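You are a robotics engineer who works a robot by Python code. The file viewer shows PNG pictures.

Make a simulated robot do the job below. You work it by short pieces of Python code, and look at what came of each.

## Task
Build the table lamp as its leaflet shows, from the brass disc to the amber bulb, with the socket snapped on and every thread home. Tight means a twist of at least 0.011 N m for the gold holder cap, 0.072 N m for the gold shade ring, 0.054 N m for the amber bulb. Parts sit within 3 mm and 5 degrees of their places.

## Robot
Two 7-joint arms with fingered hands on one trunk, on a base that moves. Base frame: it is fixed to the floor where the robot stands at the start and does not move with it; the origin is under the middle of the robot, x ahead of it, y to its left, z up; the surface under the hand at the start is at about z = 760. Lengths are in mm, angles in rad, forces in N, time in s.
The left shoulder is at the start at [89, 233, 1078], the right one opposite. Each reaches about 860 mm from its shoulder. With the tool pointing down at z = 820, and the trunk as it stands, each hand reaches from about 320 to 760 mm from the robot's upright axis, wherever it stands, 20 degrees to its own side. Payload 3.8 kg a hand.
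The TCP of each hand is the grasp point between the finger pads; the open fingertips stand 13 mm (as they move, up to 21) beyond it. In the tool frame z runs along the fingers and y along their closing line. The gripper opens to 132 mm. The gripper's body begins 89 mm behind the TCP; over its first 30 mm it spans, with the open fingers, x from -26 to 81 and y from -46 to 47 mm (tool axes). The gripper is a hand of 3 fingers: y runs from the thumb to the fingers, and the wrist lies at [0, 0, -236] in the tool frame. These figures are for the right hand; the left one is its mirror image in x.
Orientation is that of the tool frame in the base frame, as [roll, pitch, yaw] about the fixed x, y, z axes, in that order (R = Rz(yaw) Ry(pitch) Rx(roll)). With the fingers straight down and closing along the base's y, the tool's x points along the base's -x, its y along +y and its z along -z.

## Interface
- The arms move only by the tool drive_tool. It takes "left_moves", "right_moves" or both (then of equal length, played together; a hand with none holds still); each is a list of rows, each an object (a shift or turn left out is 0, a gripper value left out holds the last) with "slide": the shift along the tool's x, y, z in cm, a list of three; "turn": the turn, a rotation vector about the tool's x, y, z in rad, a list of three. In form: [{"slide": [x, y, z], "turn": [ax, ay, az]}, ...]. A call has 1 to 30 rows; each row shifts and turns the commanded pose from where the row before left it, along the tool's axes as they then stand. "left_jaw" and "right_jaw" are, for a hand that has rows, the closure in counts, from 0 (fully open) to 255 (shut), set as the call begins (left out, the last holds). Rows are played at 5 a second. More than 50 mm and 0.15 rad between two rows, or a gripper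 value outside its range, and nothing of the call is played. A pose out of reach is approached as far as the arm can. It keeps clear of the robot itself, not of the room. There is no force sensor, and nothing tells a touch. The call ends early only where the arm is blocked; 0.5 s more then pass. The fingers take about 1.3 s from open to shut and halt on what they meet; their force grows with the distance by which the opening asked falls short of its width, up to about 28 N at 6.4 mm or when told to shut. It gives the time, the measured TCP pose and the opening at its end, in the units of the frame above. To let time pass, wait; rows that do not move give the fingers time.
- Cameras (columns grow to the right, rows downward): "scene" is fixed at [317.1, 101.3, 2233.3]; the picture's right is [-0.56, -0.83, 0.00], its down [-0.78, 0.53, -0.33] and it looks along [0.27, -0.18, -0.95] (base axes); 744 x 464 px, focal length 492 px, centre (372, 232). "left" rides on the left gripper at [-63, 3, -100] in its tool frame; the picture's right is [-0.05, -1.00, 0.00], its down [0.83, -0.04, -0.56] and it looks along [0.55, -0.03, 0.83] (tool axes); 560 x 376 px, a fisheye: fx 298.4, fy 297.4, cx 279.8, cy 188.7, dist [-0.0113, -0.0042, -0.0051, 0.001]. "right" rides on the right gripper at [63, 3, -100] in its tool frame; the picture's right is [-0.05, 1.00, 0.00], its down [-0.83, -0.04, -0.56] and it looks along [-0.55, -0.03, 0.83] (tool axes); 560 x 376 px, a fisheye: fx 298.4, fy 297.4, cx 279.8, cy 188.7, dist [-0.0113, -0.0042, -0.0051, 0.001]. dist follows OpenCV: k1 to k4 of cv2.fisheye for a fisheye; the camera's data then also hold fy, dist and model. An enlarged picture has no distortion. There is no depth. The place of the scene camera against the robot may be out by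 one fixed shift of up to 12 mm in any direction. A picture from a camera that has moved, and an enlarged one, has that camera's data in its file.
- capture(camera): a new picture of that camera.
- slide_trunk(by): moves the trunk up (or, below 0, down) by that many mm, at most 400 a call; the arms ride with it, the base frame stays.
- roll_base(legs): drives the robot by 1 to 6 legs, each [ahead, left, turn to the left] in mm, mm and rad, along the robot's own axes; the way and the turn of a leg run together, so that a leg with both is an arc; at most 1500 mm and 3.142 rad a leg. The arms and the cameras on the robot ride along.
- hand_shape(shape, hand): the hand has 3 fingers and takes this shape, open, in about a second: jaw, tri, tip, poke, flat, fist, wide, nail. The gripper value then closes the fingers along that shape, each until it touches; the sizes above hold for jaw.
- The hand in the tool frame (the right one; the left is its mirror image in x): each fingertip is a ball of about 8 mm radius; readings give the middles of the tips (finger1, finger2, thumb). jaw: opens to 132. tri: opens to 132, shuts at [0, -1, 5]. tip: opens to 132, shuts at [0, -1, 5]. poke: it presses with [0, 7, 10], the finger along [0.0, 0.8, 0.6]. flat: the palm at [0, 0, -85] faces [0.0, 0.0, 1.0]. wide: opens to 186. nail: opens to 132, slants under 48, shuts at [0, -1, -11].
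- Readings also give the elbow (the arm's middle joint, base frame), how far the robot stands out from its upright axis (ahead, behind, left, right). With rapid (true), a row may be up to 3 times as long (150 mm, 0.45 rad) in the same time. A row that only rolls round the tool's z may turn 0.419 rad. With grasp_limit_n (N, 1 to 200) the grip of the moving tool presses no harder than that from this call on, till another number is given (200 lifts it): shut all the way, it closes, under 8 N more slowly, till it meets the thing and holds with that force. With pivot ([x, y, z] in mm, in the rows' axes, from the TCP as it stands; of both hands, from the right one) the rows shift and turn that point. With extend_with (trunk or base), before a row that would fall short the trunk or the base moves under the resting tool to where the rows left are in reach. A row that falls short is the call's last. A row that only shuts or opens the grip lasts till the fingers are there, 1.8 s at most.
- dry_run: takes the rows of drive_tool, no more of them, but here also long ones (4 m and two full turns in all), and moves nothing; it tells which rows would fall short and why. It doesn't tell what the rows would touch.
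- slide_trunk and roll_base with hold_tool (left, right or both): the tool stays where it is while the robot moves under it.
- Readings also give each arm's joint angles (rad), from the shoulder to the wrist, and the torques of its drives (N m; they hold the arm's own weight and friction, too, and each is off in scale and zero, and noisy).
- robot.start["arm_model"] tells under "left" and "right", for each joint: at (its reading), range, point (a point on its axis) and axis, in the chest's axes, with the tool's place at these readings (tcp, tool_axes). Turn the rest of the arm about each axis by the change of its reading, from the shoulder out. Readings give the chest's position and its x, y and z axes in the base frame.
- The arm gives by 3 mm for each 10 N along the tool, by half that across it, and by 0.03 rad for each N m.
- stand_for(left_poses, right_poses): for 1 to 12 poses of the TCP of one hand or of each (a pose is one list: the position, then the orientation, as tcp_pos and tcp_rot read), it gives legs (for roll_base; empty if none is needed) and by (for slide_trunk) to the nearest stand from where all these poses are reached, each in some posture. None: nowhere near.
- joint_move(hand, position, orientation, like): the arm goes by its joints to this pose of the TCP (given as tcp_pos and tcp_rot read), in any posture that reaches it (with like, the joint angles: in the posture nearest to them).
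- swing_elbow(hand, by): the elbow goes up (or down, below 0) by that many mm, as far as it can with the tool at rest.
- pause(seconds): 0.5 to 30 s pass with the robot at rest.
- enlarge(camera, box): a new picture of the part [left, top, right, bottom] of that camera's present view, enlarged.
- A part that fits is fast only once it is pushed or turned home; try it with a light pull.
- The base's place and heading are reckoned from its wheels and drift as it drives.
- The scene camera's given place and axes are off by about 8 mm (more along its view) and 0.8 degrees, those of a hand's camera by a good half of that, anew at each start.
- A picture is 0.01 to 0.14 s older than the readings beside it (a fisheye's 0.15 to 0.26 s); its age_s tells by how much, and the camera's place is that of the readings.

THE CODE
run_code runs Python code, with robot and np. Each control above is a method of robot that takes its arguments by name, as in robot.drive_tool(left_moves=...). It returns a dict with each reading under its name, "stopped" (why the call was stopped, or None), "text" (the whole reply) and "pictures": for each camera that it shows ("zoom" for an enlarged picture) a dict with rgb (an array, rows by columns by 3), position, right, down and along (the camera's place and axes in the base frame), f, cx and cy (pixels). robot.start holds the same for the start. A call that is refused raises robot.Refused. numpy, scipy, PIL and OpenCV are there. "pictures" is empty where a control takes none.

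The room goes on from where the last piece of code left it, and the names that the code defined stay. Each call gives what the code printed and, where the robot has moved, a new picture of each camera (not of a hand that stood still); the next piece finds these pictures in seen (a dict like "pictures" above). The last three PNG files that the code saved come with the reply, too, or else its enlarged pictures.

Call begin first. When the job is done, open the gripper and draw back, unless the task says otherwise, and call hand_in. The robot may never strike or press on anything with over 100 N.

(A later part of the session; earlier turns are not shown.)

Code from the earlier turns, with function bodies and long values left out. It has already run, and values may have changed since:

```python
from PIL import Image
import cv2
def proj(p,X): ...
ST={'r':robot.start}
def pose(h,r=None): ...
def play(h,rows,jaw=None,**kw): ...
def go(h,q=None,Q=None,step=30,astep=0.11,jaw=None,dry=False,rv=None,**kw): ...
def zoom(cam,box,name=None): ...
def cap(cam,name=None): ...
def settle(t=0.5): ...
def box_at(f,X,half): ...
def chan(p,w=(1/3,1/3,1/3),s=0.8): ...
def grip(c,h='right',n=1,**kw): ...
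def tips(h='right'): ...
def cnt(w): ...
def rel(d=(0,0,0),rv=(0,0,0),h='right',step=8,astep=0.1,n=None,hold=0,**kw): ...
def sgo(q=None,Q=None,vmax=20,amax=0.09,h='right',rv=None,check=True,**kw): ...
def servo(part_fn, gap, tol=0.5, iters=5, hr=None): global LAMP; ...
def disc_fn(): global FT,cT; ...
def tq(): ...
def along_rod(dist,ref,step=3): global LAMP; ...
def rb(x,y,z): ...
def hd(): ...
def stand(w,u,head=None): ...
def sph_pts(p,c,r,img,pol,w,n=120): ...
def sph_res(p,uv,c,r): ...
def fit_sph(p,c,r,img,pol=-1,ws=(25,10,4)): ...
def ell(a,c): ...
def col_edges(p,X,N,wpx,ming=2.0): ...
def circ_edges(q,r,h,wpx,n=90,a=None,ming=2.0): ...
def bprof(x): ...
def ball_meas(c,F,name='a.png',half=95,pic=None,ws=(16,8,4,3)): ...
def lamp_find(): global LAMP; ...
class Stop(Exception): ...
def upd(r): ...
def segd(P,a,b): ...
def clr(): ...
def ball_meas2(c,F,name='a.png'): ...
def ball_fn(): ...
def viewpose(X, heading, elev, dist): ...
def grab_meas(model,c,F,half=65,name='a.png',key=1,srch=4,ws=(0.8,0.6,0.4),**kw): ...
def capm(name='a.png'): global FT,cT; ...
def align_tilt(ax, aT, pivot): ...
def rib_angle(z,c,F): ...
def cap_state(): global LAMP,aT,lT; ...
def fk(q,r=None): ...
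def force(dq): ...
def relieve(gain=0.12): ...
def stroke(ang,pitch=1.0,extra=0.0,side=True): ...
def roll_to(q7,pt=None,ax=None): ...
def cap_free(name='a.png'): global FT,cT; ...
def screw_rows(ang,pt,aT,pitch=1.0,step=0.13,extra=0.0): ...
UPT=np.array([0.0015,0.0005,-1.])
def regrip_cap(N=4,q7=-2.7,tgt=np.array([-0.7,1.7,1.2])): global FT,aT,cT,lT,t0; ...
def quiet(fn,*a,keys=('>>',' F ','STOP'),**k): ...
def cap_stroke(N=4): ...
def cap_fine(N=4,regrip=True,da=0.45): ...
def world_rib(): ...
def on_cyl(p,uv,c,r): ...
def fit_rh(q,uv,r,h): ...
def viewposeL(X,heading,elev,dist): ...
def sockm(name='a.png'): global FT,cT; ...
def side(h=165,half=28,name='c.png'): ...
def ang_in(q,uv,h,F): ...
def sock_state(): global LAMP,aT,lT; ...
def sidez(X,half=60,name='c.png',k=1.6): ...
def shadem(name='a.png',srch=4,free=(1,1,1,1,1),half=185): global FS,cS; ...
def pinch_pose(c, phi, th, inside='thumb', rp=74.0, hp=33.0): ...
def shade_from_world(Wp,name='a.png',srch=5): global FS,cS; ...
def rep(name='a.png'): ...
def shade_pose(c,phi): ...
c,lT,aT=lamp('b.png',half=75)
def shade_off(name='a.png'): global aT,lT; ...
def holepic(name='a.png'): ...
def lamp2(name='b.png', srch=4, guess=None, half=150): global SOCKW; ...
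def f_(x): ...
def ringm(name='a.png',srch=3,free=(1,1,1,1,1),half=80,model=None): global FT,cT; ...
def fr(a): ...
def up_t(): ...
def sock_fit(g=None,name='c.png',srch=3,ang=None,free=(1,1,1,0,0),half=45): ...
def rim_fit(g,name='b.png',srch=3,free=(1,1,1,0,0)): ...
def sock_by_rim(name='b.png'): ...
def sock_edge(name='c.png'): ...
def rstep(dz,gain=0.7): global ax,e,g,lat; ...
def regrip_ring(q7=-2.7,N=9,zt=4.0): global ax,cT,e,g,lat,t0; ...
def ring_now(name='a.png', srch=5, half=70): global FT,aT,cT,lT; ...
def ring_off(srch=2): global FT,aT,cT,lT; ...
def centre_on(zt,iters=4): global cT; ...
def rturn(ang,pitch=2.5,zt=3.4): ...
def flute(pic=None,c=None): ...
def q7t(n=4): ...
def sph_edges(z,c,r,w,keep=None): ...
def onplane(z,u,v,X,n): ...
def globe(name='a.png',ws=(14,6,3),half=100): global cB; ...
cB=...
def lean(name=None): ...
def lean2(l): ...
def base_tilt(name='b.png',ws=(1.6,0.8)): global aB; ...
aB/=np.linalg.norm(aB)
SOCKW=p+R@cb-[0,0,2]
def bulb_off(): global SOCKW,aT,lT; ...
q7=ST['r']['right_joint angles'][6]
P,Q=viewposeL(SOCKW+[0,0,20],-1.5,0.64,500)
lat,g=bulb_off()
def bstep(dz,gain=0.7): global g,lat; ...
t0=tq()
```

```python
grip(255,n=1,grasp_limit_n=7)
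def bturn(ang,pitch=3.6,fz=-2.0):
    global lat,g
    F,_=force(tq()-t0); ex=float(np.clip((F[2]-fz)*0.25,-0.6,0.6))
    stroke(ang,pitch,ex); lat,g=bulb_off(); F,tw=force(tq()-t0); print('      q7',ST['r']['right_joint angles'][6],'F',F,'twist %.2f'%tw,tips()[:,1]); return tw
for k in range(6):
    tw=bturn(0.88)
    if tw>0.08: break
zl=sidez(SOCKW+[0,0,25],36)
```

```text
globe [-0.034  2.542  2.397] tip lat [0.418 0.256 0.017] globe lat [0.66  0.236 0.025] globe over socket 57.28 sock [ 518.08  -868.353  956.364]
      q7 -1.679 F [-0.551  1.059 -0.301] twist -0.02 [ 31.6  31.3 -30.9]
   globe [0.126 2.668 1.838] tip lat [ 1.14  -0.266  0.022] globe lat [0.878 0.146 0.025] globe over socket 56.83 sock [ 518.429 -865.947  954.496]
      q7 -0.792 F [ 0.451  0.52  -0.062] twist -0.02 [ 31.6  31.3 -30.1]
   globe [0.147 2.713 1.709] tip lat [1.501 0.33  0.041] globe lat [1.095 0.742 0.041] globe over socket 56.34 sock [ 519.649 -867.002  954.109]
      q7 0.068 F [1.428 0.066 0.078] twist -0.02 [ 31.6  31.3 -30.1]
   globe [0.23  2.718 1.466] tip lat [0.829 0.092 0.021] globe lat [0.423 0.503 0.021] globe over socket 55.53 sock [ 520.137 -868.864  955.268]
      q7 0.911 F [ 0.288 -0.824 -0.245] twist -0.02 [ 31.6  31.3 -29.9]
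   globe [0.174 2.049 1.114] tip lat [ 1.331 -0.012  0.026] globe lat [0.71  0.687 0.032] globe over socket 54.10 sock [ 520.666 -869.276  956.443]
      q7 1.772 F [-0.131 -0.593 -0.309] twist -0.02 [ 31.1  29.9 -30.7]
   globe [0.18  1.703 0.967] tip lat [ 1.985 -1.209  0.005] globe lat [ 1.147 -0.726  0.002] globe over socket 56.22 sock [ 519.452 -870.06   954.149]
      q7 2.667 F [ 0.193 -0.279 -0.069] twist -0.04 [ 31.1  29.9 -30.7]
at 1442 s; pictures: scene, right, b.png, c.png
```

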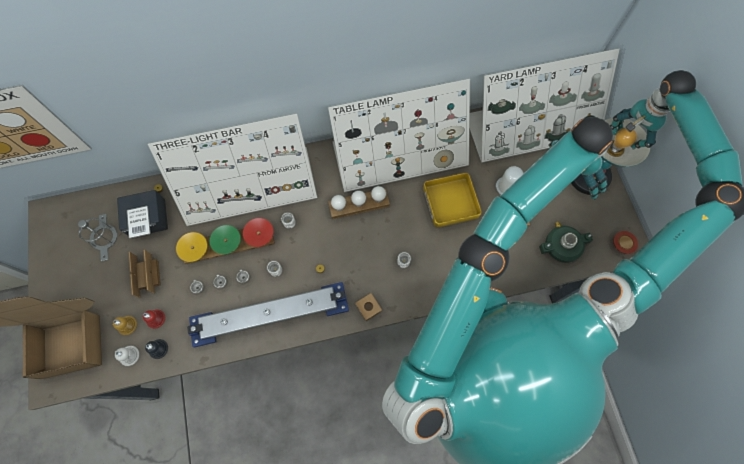

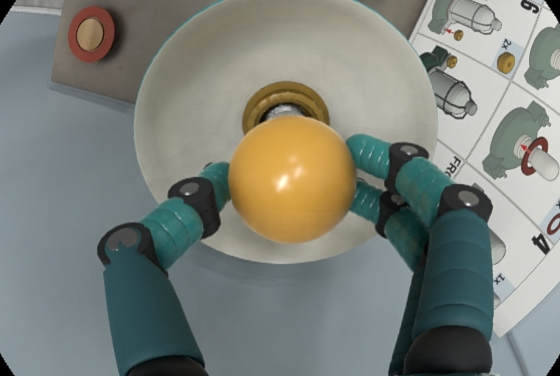

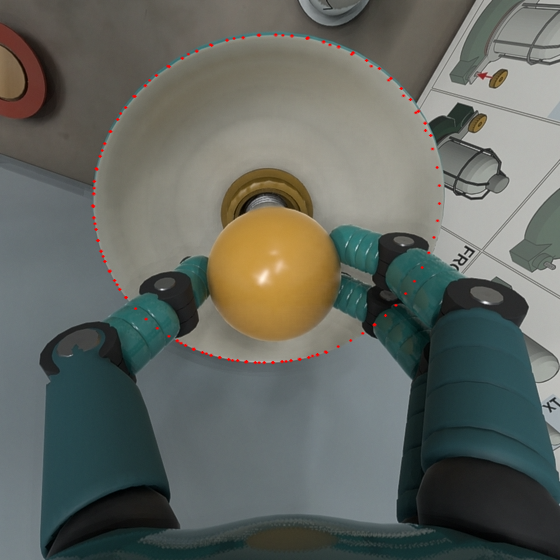

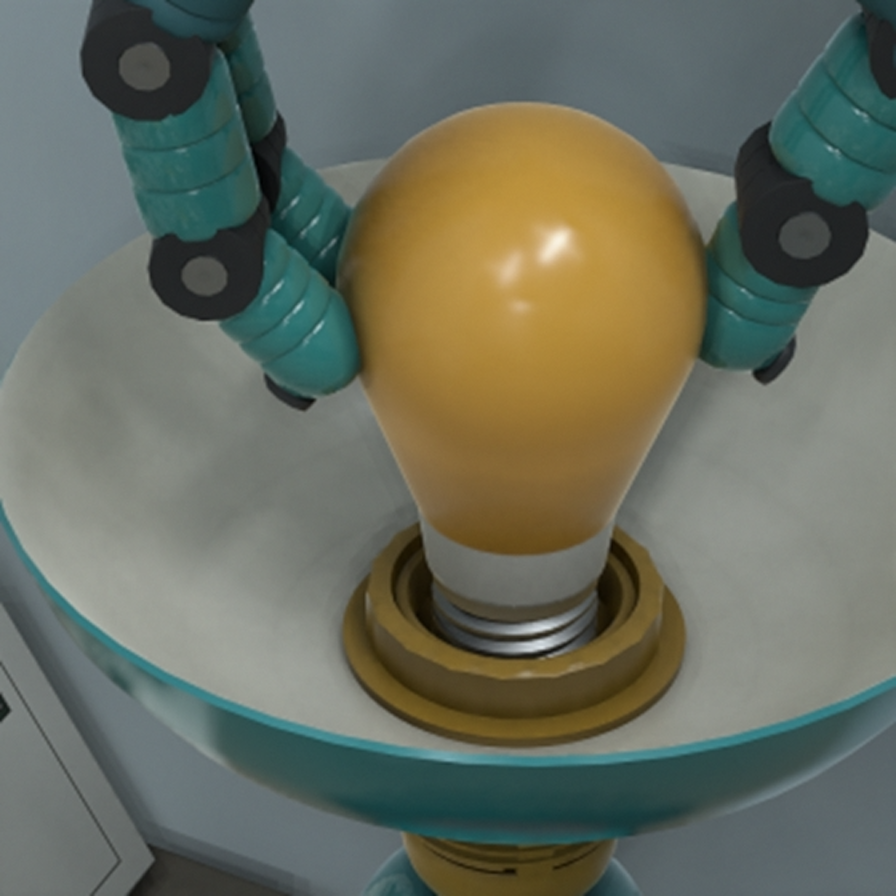

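```python
def depthL(name='c.png'):
    z=sidez(SOCKW+[0,0,25],36,name); img=chan(z,(1,0,-1),0.7)
    out=[]
    for X in (SOCKW+[0,0,52],):
        u=proj(z,X)[0][0]
    sub=img[:,int(u)-25:int(u)+25]; m=sub.max(1); rows_=np.nonzero(m>35)[0]
    top=rows_.max(); fl=rows_[rows_>60].min()
    # sub-pixel
    def edge(k,s):
        t=np.arange(k-4,k+5); D=np.abs(np.gradient(m)[t]); return (t*D**2).sum()/(D**2).sum()
    a,b=edge(top,1),edge(fl,-1); print('   left view: globe top %.1f flange %.1f span %.1f px'%(a,b,a-b)); return a-b
d0=depthL()
rel(aT*3.5,step=1.5); settle(); print(force(tq()-t0)); d1=depthL(); lat,g=bulb_off()
rel(-aT*2.5,step=1.5); settle(); print(force(tq()-t0))
```

```text
left view: globe top 493.6 flange 93.5 span 400.1 px
(array([ 0.256, -0.096,  1.18 ]), np.float64(0.010000000000000009))
   left view: globe top 496.1 flange 95.0 span 401.1 px
   globe [0.151 2.434 1.966] tip lat [ 2.406 -1.912 -0.004] globe lat [ 1.568 -1.429 -0.007] globe over socket 56.76 sock [ 518.566 -869.451  955.029]
(array([0.628, 0.047, 1.184]), np.float64(0.020000000000000018))
at 1445 s; pictures: scene, c.png, b.png
```

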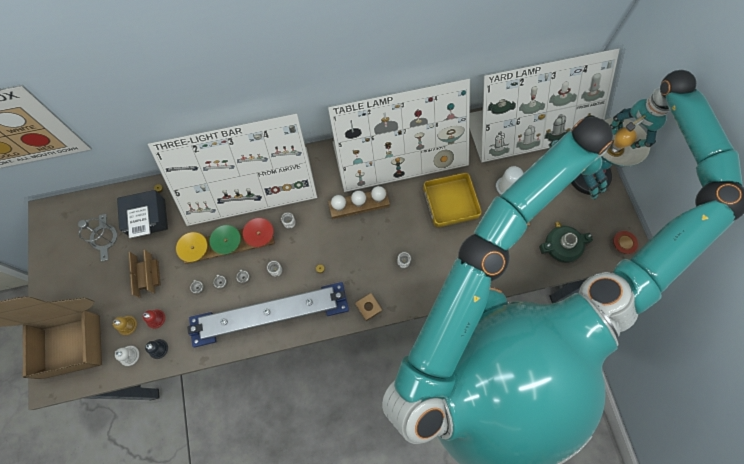

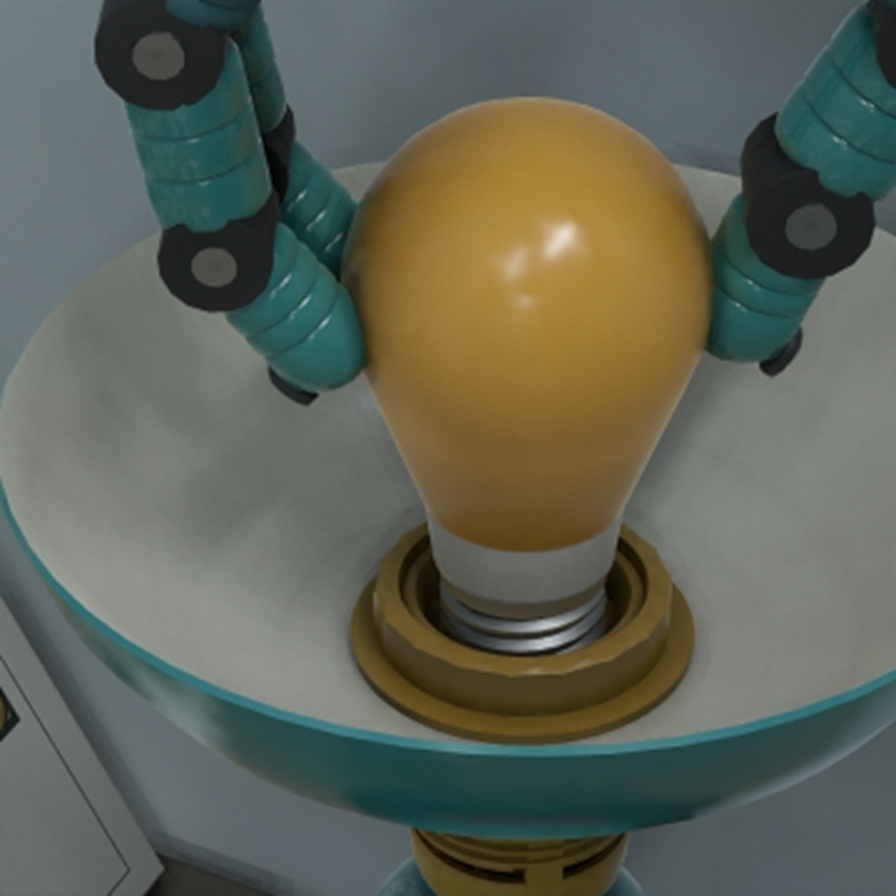

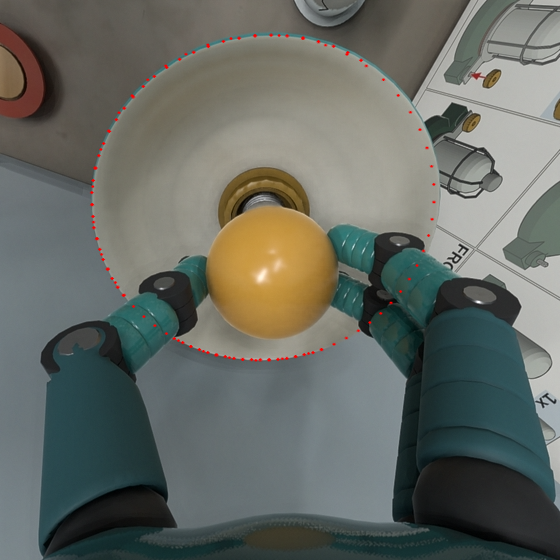

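```python
zl=sidez(SOCKW+[0,0,-35],22,'a.png')
P,Q=viewposeL(SOCKW+[0,0,-30],np.radians(-95),0.16,470); print(P); sgo(P,Q,h='left',vmax=15); settle()
zl=sidez(SOCKW+[0,0,-28],24,'b.png'); zl2=sidez(SOCKW+[0,0,-10],70,'c.png'); print(force(tq()-t0))
```

```text
[ 539.145 -522.013  978.216]
(array([ 0.422, -0.326,  0.769]), np.float64(0.03))
at 1451 s; pictures: scene, left, a.png, b.png, c.png
```

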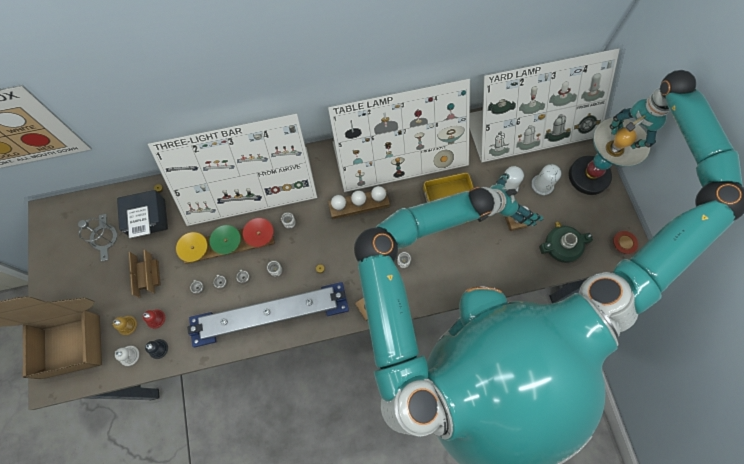

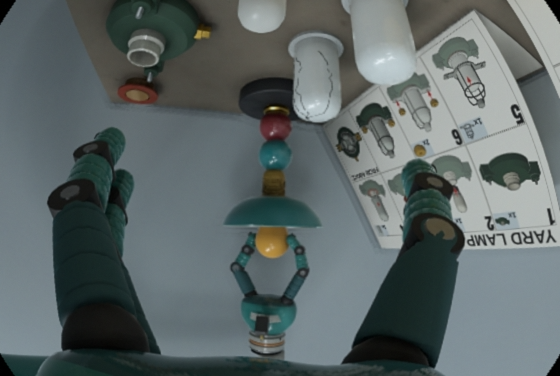

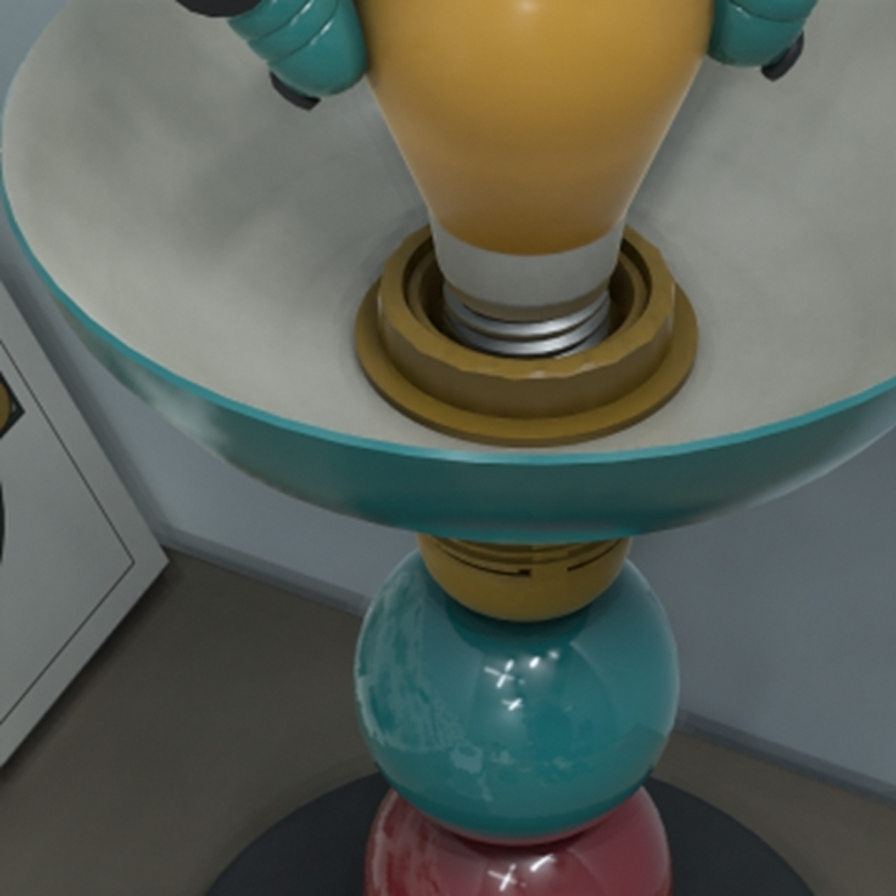

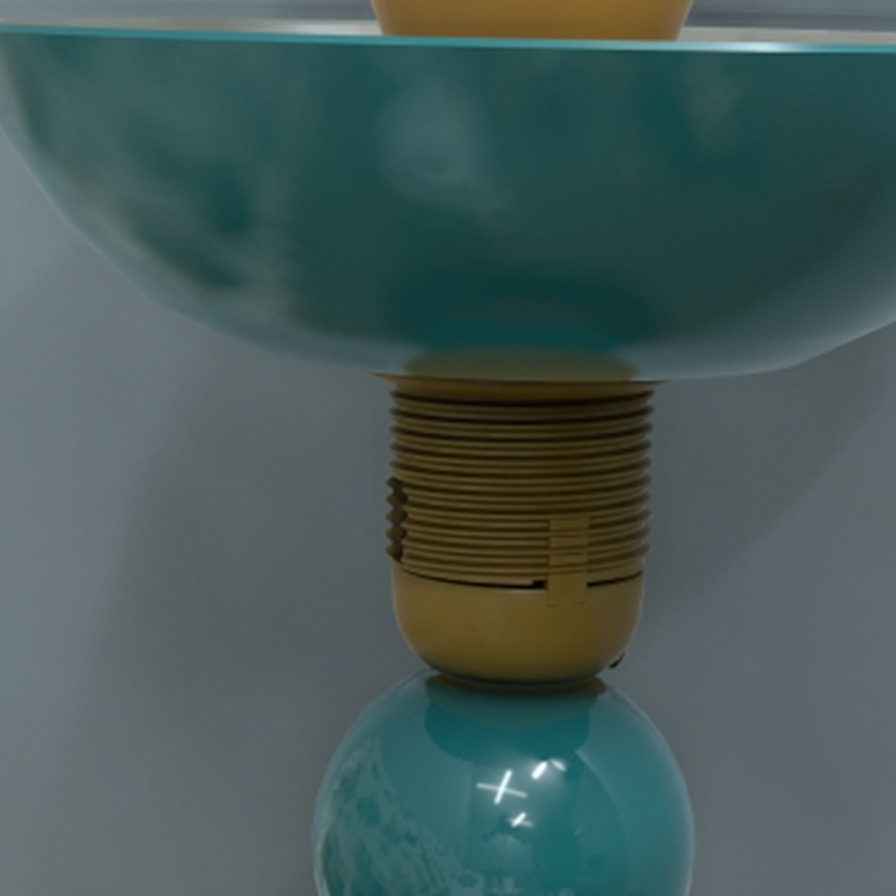

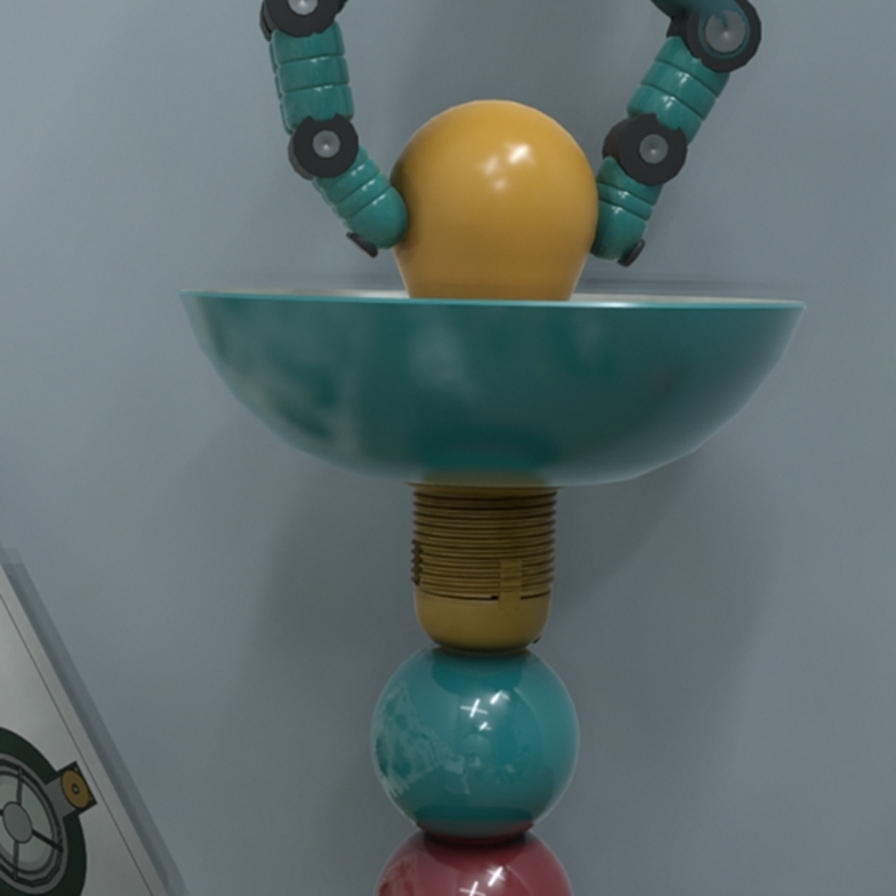

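```python
grip(cnt(66),n=2); settle(1)
zl=sidez(SOCKW+[0,0,-38],16,'b.png'); zl2=sidez(SOCKW+[0,0,-10],70,'c.png'); print(force(tq()-t0)); quiet(lambda: globe(None)); print(cB); lat,g=bulb_off(); zl=sidez(SOCKW+[0,0,-38],16,'b.png');
```

```text
(array([ 0.177,  0.259, -0.375]), np.float64(0.0))
[2.583 1.239 2.52 ]
   globe [2.6   1.236 2.505] tip lat [ 1.156 -0.405  0.008] globe lat [0.174 0.007 0.003] globe over socket 54.54 sock [ 519.716 -867.371  956.314]
at 1453 s; pictures: scene, right, c.png, b.png
```

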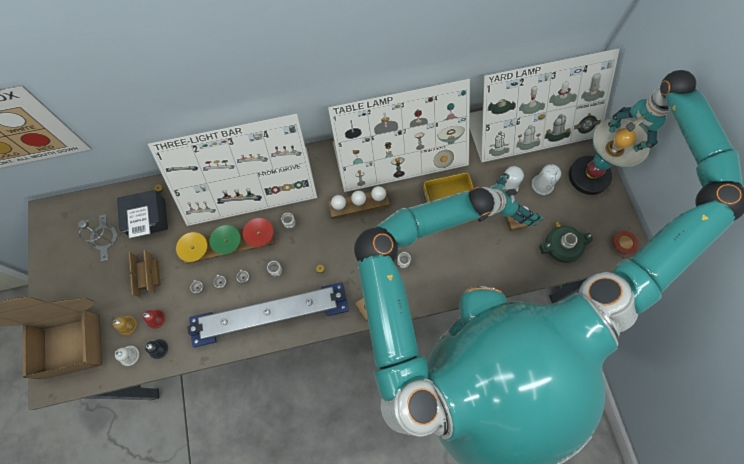

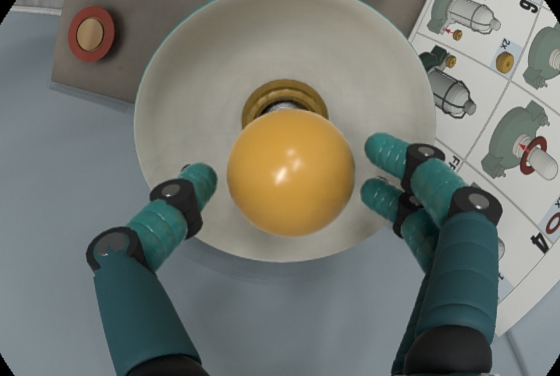

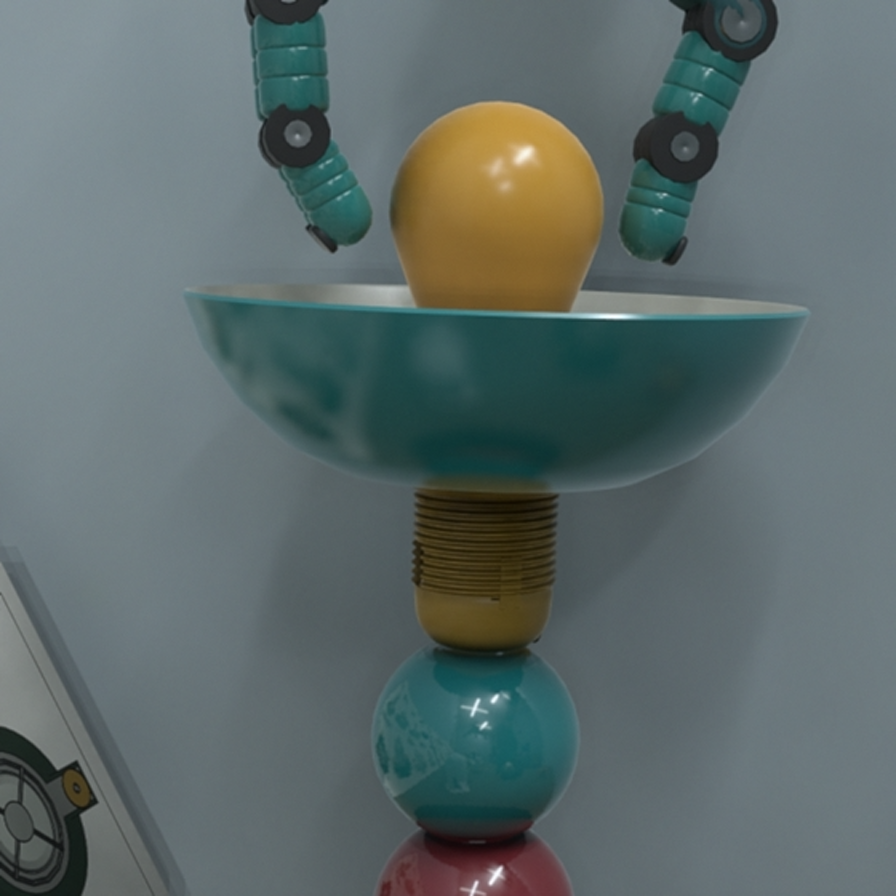

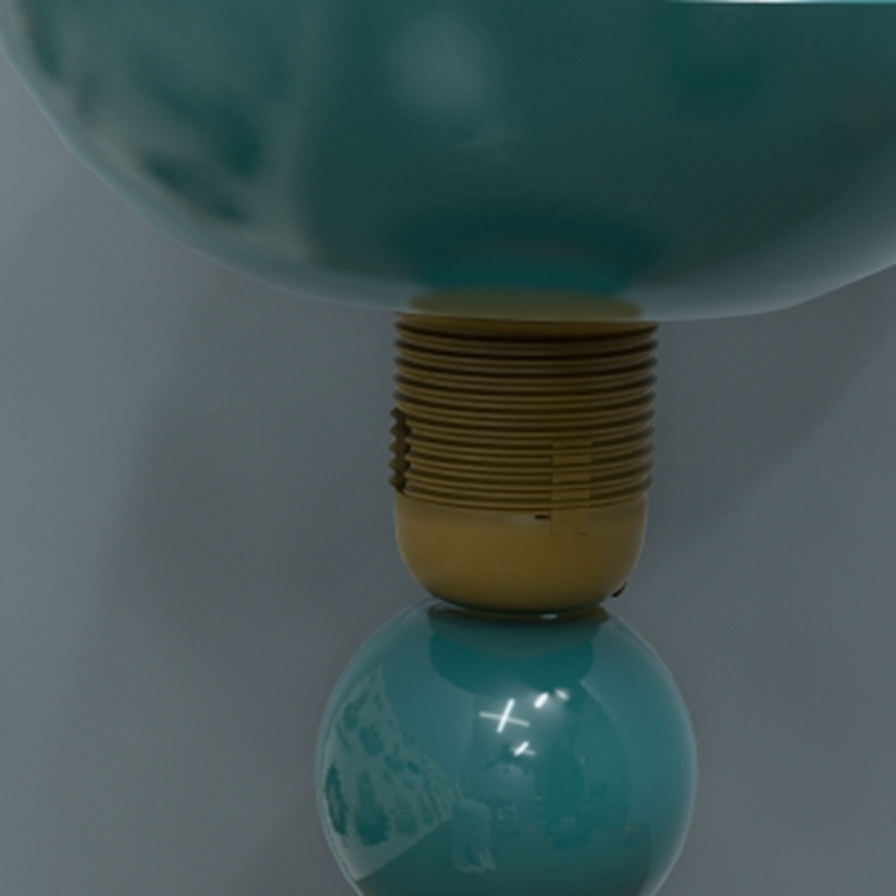

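```python
for hh,ds in ((-72,300),(-72,330),(-80,340)):
    P,Q=viewposeL(SOCKW+[0,0,-38],np.radians(hh),0.12,ds); t=go('left',P,Q,dry=True); print(hh,ds,P,t[:260])
```

```text
-72 300 [ 458.559 -699.333  935.876] left hand would fall short: row 7 (row 7: joint 2 at its end (1 is at the shoulder); short by 21.0 mm and 0.035 rad; the last pose is in reach with the trunk moved by -100.0 mm; with extend_with the robot looks for a place from which the rows are in reach)
lef
-72 330 [ 448.551 -671.282  939.484] every row is in reach
left fingertips at the last pose, as now bent (base frame): [[377.0, -692.0, 927.0], [382.0, -706.0, 945.0], [521.0, -652.0, 936.0]]
-80 340 [ 474.638 -653.512  940.687] every row is in reach
left fingertips at the last pose, as now bent (base frame): [[401.0, -664.0, 928.0], [404.0, -679.0, 946.0], [549.0, -644.0, 938.0]]
at 1453 s; pictures: scene
```

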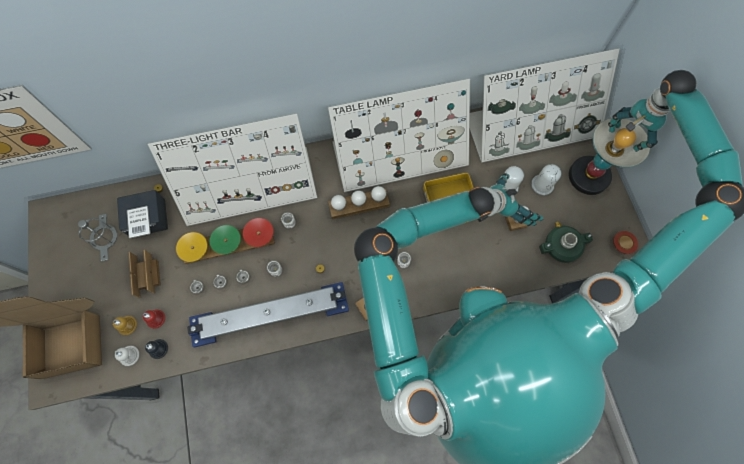

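```python
P,Q=viewposeL(SOCKW+[0,0,-38],np.radians(-80),0.12,340); sgo(P,Q,h='left',vmax=12); settle()
def joint(name='c.png',half=24):
    f=cap('left'); z=zoom('left',box_at(f,SOCKW+[0,0,-38],half)); im=z['rgb'][::-1,::-1].astype(float)
    im=np.clip(255*(im/ (np.percentile(im,99.5)+1))**0.8,0,255).astype('u1'); print(z['f'],im.shape)
    if name: Image.fromarray(cv2.resize(im,None,fx=1.7,fy=1.7,interpolation=cv2.INTER_CUBIC)).save(name)
    return im
j0=joint()
```

```text
2089.0 (560, 560, 3)
at 1458 s; pictures: scene, left, c.png
```

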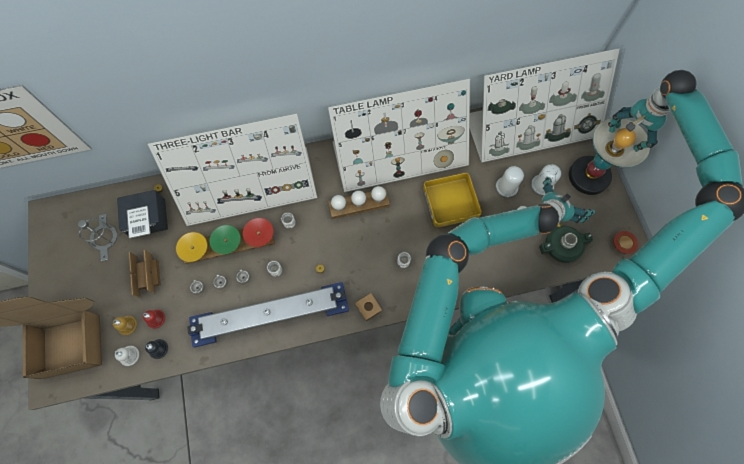

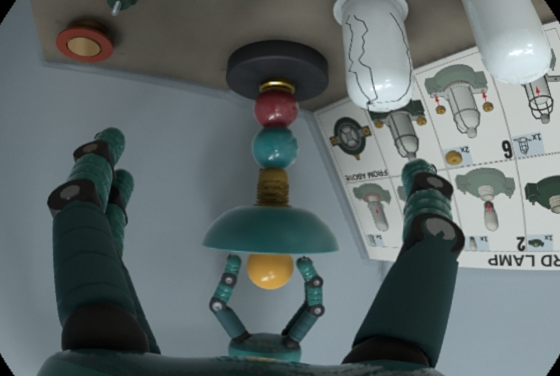

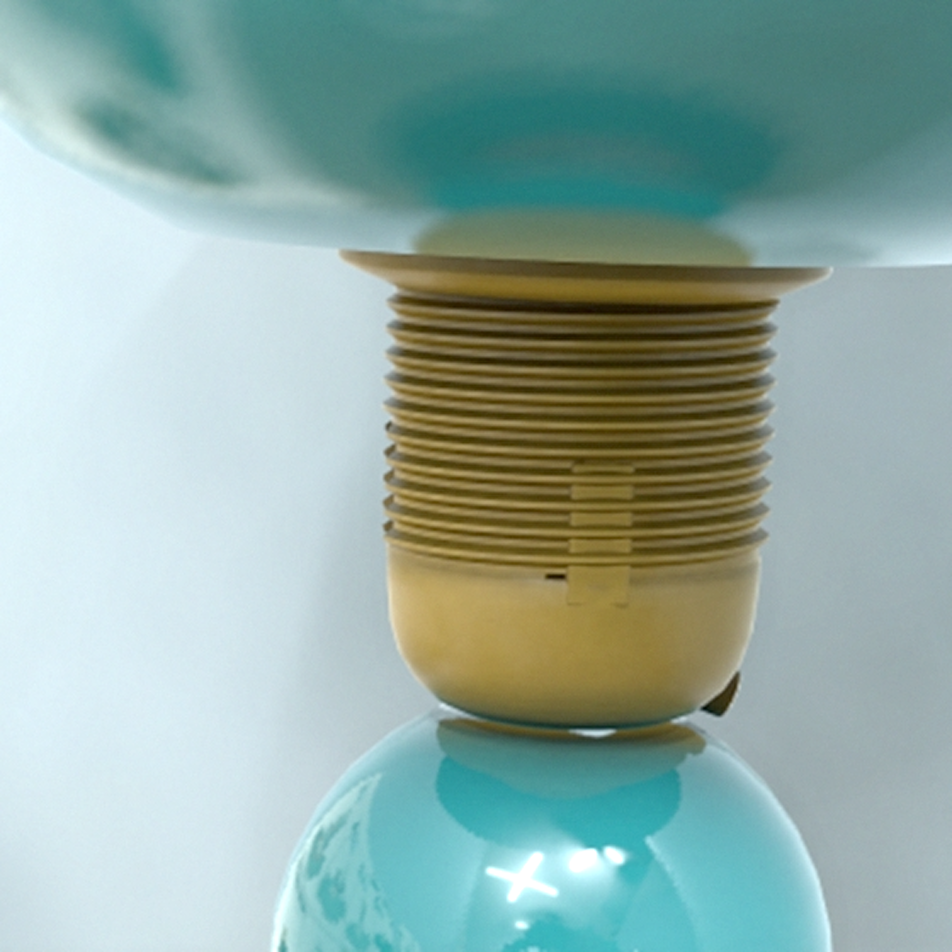

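```python
def centre_globe(tg=(-0.3,2.0,3.3),iters=5,tol=0.5):
    global cB
    for k in range(iters):
        d=cB-np.array(tg)
        if np.linalg.norm(d[:2])<tol and abs(d[2])<0.8: break
        rel(d*[0.7,0.7,0.9],step=2,hold=1); settle(); cB=cB-d*0.7; globe(None,ws=(14,6,3))
align_tilt(UPT,up_t(),cB); globe(None); centre_globe()
t0=tq(); grip(cnt(56),n=1,grasp_limit_n=12); grip(255,n=2,grasp_limit_n=12); settle(); globe(None); print(force(tq()-t0))
js=[joint(None)]; aT=up_t()
for k in range(4):
    rel(aT*1.3,step=1.3); settle(); globe(None); F,_=force(tq()-t0); print(F); js.append(joint(None))
    if F[2]>5: break
Image.fromarray(np.hstack([cv2.resize(j[140:470,190:490],None,fx=1.3,fy=1.3,interpolation=cv2.INTER_CUBIC) for j in js])).save('c.png')
```

```text
globe in tool [2.84  1.955 2.549] err 0.056 n 120 world [ 519.798 -867.398 1010.952]
   globe in tool [1.359 2.023 3.773] err 0.048 n 120 world [ 519.105 -867.269 1010.031]
   globe in tool [-0.14   2.17   2.682] err 0.047 n 120 world [ 519.484 -866.546 1009.726]
   globe in tool [0.243 1.963 2.035] err 0.047 n 120 world [ 519.344 -866.278 1009.976]
(array([-0.23 , -0.027,  0.891]), np.float64(0.020000000000000018))
2089.0 (560, 560, 3)
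   globe in tool [0.224 1.874 2.355] err 0.049 n 120 world [ 519.559 -866.305 1009.956]
[ 0.615 -0.108  2.902]
2089.0 (560, 560, 3)
   globe in tool [0.336 1.694 2.718] err 0.050 n 120 world [ 519.566 -866.41  1009.988]
[ 0.581 -0.694  7.467]
2089.0 (560, 560, 3)
at 1466 s; pictures: scene, right, c.png
```

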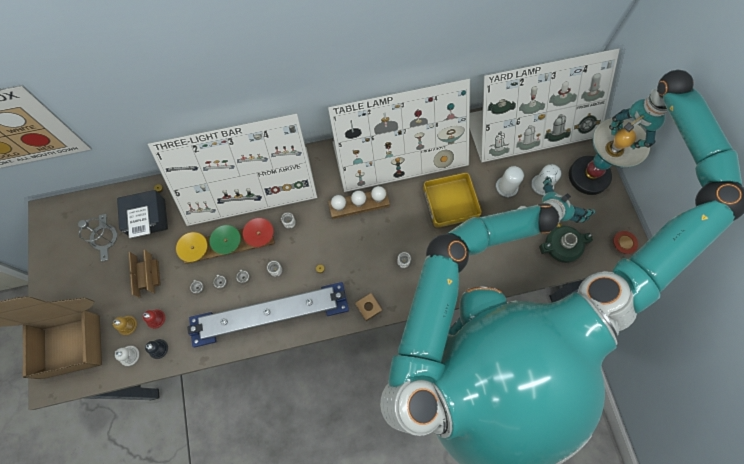

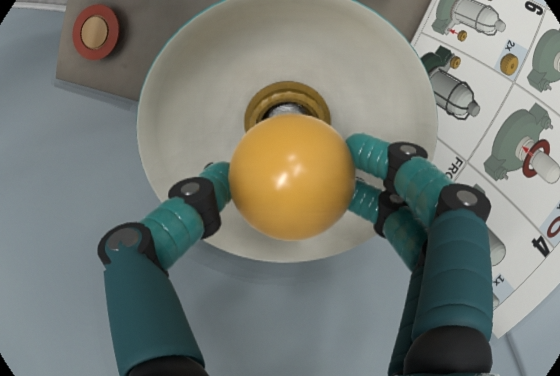

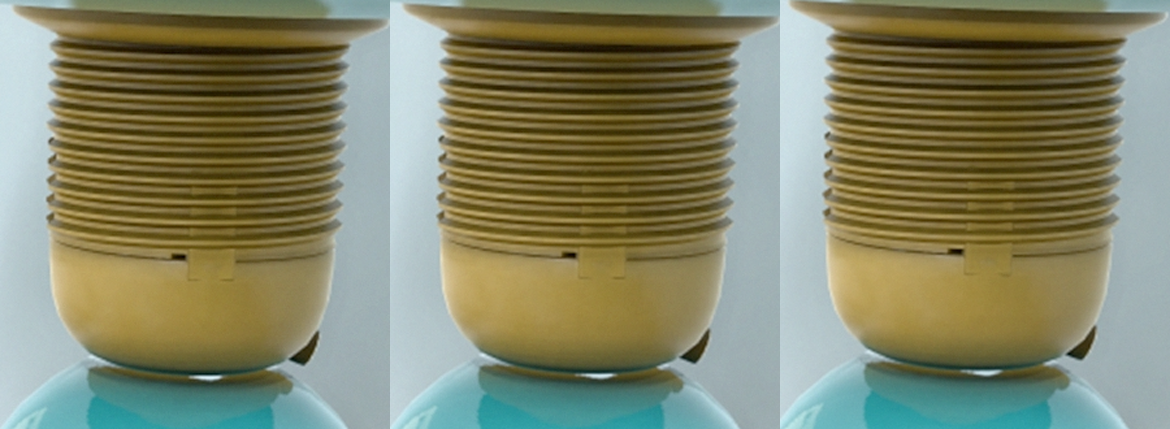

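```python
rel(-aT*2.6,step=1.3); settle()
def joint(name='c.png',half=24):
    f=cap('left'); z=zoom('left',box_at(f,SOCKW+[0,0,-38],half)); im=z['rgb'][::-1,::-1].astype(float)
    im=np.clip(255*(im/ (np.percentile(im,99.5)+1))**0.8,0,255).astype('u1')
    if name: Image.fromarray(cv2.resize(im,None,fx=1.7,fy=1.7,interpolation=cv2.INTER_CUBIC)).save(name)
    return im
def strip(js,name='c.png'): Image.fromarray(np.hstack([j[140:470,190:490] for j in js])).save(name)
def bulb_stroke(ang=1.08,N=4):
    global t0,lT,aT,cB
    grip(cnt(64),n=2); settle(); quiet(lambda: globe(None))
    if ST['r']['right_joint angles'][6]+ang>2.85:
        grip(cnt(70),n=1); roll_to(-2.7,cB,up_t()); quiet(lambda: globe(None))
        align_tilt(UPT,up_t(),cB); quiet(lambda: globe(None))
    quiet(centre_globe); bulb_off()
    t0=tq(); grip(cnt(55),n=1,grasp_limit_n=N); grip(255,n=2,grasp_limit_n=N); settle()
    aT=up_t(); play('right',screw_rows(ang,cB,aT,3.6,step=0.11)); settle()
    tw=ST['r']['right_joint torques'][6]; print('      q7',ST['r']['right_joint angles'][6],'torque',tw,'F',force(tq()-t0)[0],tips()[:,1]); return tw
js=[]
for k in range(5):
    tw=bulb_stroke(); js.append(joint(None))
    if tw>-0.15: break
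strip(js)
```

```text
globe [-0.751  1.937  3.165] tip lat [1.792 1.107 0.013] globe lat [0.234 0.007 0.002] globe over socket 54.52 sock [ 521.212 -867.486  955.316]
      q7 -1.609 torque -0.22 F [-0.06   0.676 -0.219] [ 32.5  31.8 -30.9]
   globe [-0.217  2.027  3.938] tip lat [2.174 1.282 0.011] globe lat [0.544 0.025 0.003] globe over socket 54.08 sock [ 518.543 -867.804  955.879]
      q7 -0.522 torque -0.2 F [0.76  0.571 0.003] [ 31.1  31.7 -31. ]
   globe [-0.477  2.286  3.182] tip lat [1.814 1.149 0.023] globe lat [ 0.688 -0.036  0.009] globe over socket 53.43 sock [ 518.443 -866.461  954.883]
      q7 0.548 torque -0.24 F [-0.03  -0.543  0.398] [ 31.1  32.2 -31.8]
   globe [-0.929  1.584  3.202] tip lat [1.638 0.971 0.02 ] globe lat [ 0.44  -0.129  0.005] globe over socket 52.74 sock [ 518.426 -866.348  955.647]
      q7 1.613 torque -0.15 F [ 2.55  -0.213  1.619] [ 31.2  32.  -31.5]
   globe [-0.193  1.925  2.985] tip lat [1.115 1.083 0.017] globe lat [ 0.133 -0.017  0.002] globe over socket 51.58 sock [ 519.634 -866.908  956.933]
      q7 2.688 torque -0.21 F [ 0.118 -0.198  0.482] [ 31.6  30.9 -32.7]
at 1531 s; pictures: scene, b.png, c.png
```

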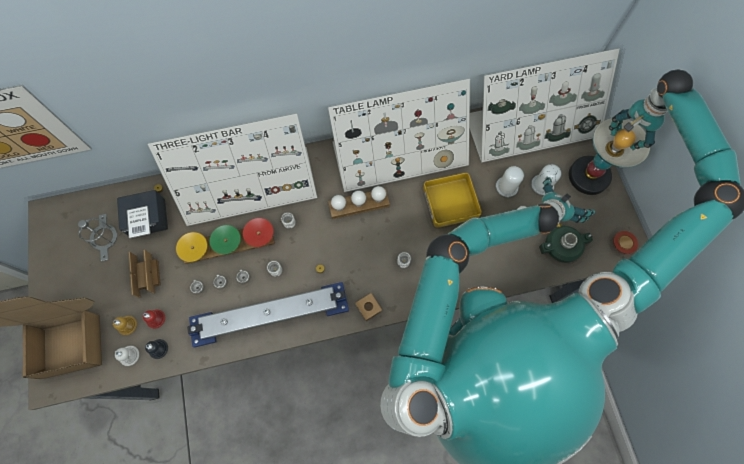

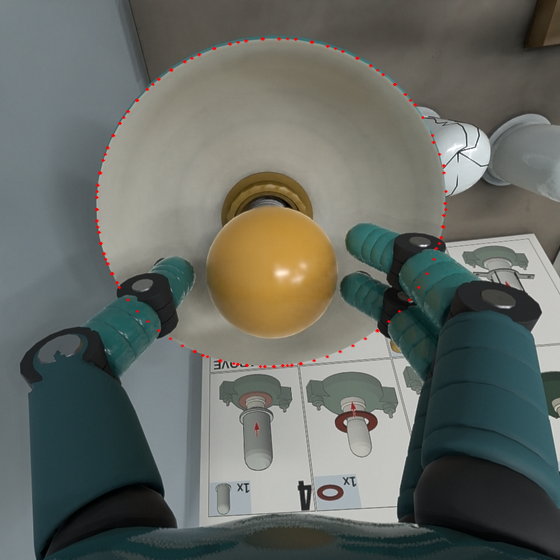

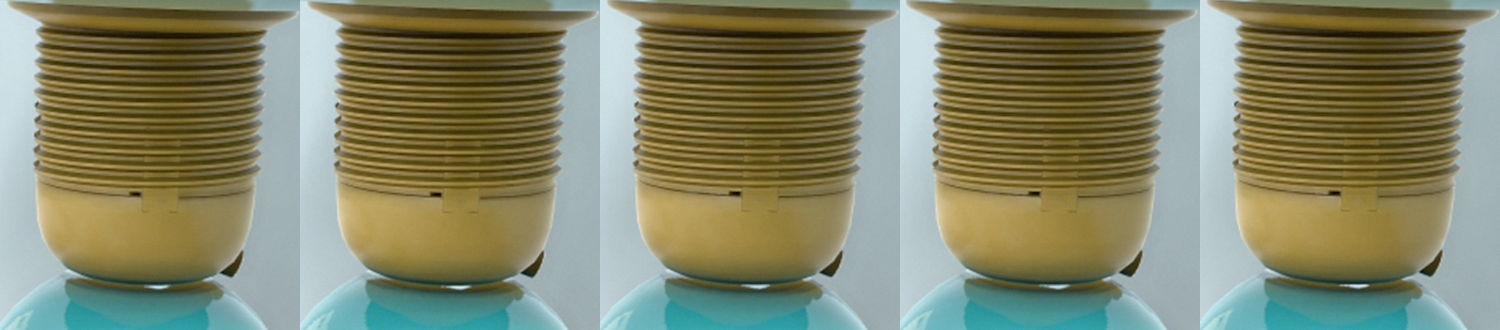

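```python
js=[]
for k in range(5):
    tw=bulb_stroke(); js.append(joint(None))
    if tw>-0.135: break
strip(js)
```

```text
globe [-0.116  2.164  3.205] tip lat [2.213 1.288 0.005] globe lat [0.367 0.103 0.001] globe over socket 51.63 sock [ 519.563 -867.809  955.467]
      q7 -1.587 torque -0.22 F [0.508 0.71  0.504] [ 31.9  31.9 -32.2]
   globe [-0.273  1.593  3.122] tip lat [2.311 0.929 0.012] globe lat [0.538 0.045 0.002] globe over socket 51.00 sock [ 517.966 -866.801  956.487]
      q7 -0.513 torque -0.21 F [1.184 1.341 2.604] [ 31.6  31.9 -32.2]
   globe [-1.078  1.925  3.826] tip lat [2.541 0.51  0.007] globe lat [ 0.624 -0.158 -0.   ] globe over socket 50.31 sock [ 517.27  -867.169  955.28 ]
      q7 0.557 torque -0.23 F [ 1.386  2.06  -0.038] [ 31.4  30.7 -33.6]
   globe [0.534 2.339 3.44 ] tip lat [2.257 0.502 0.011] globe lat [ 0.484 -0.238  0.   ] globe over socket 49.66 sock [ 518.167 -866.122  956.311]
      q7 1.616 torque -0.24 F [-0.189 -0.786  1.225] [ 32.4  31.9 -32.4]
   globe [-1.003  2.366  4.242] tip lat [2.052 0.114 0.007] globe lat [ 0.207 -0.05  -0.   ] globe over socket 48.87 sock [ 518.955 -866.415  954.523]
      q7 2.71 torque -0.1 F [-0.565 -0.244  0.445] [ 33.4  32.1 -32. ]
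at 1598 s; pictures: scene, b.png, c.png
```

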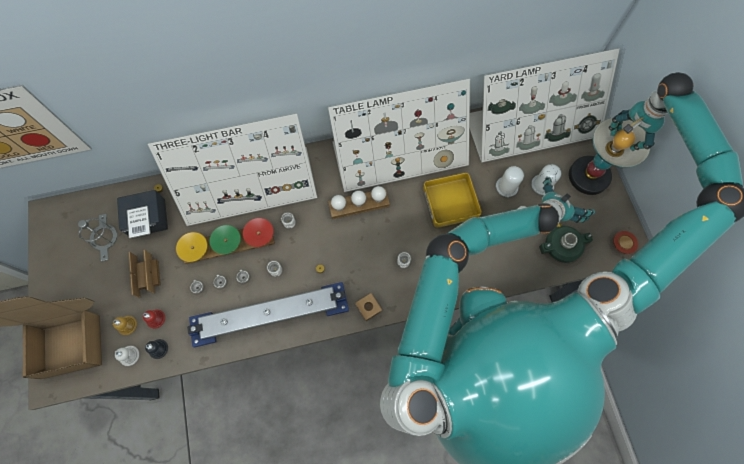

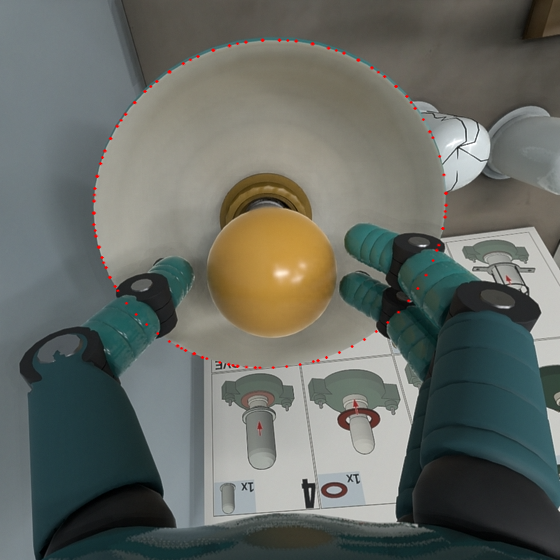

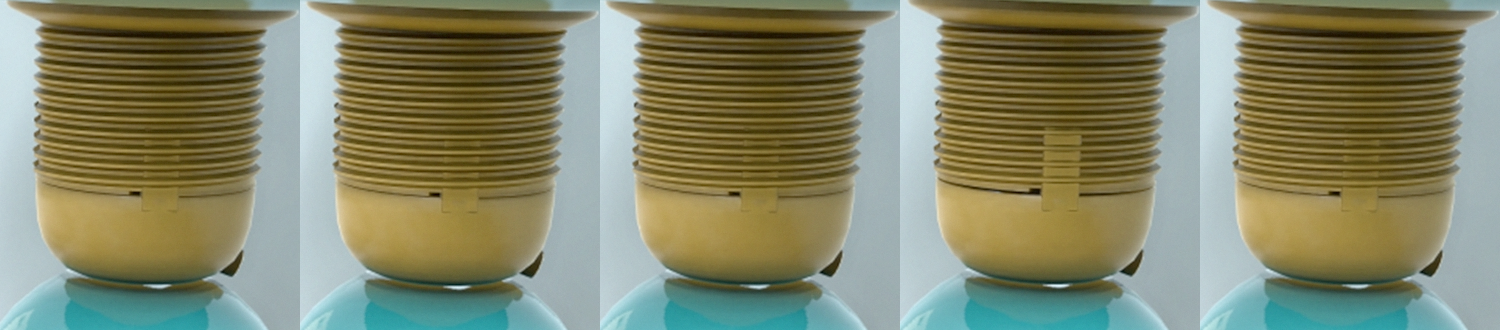

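```python
print('loaded',q7t(3)); grip(cnt(68),n=2); settle(); print('free',q7t(3)); globe(None); bulb_off()
roll_to(-1.2,cB,up_t()); quiet(lambda: globe(None)); align_tilt(UPT,up_t(),cB); quiet(lambda: globe(None)); quiet(centre_globe); bulb_off()
play('right',screw_rows(0.1,cB,up_t(),0,step=0.05)); settle(); quiet(lambda: globe(None)); b0=q7t(4); print('free, after a clockwise move',b0,cB)
t0=tq(); grip(cnt(55),n=1,grasp_limit_n=5); grip(255,n=2,grasp_limit_n=5); settle(); js=[joint(None)]
for k in range(7):
    play('right',screw_rows(0.06,cB,up_t(),0,step=0.03)); settle(); v=q7t(3); print('q7',ST['r']['right_joint angles'][6],'twist %.3f'%(v-b0),tips()[:,:2].ravel())
    if k in (2,4,6): js.append(joint(None))
    if v-b0>0.16: break
grip(cnt(68),n=2); settle(); print('free',q7t(3)-b0); globe(None); bulb_off(); js.append(joint(None)); strip(js)
```

```text
loaded -0.09333333333333334
free -0.19333333333333336
   globe in tool [0.445 3.303 3.694] err 0.040 n 120 world [ 520.212 -868.328 1003.648]
   globe [0.434 3.305 3.692] tip lat [2.167 0.26  0.007] globe lat [0.249 0.024 0.001] globe over socket 48.58 sock [ 520.202 -868.163  955.074]
   globe [-0.705  1.93   4.034] tip lat [1.937 1.06  0.021] globe lat [ 0.667 -0.04   0.007] globe over socket 48.70 sock [ 517.999 -866.743  955.56 ]
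free, after a clockwise move -0.195 [-0.597  1.969  4.048]
q7 -1.028 twist 0.152 [ 12.   30.9 -12.3  32.5  -0.2 -31.6]
q7 -0.97 twist 0.158 [ 12.   30.9 -12.3  32.5  -0.2 -31.6]
q7 -0.904 twist 0.092 [ 12.   30.9 -12.3  32.5  -0.2 -31.6]
q7 -0.843 twist 0.088 [ 12.   30.1 -12.3  32.5  -0.2 -31.6]
q7 -0.784 twist 0.058 [ 11.5  31.7 -12.3  32.5  -0.2 -31.6]
q7 -0.726 twist 0.075 [ 11.5  31.7 -12.7  30.9  -0.2 -31.6]
q7 -0.668 twist 0.078 [ 12.3  31.9 -12.7  30.9  -0.2 -31.6]
free -0.0016666666666666496
   globe in tool [0.503 1.941 4.593] err 0.049 n 119 world [ 517.932 -868.122 1004.81 ]
   globe [0.49  1.929 4.584] tip lat [2.024 1.057 0.017] globe lat [ 0.611 -0.128  0.005] globe over socket 48.71 sock [ 518.254 -868.568  956.105]
at 1645 s; pictures: scene, right, b.png, c.png
```

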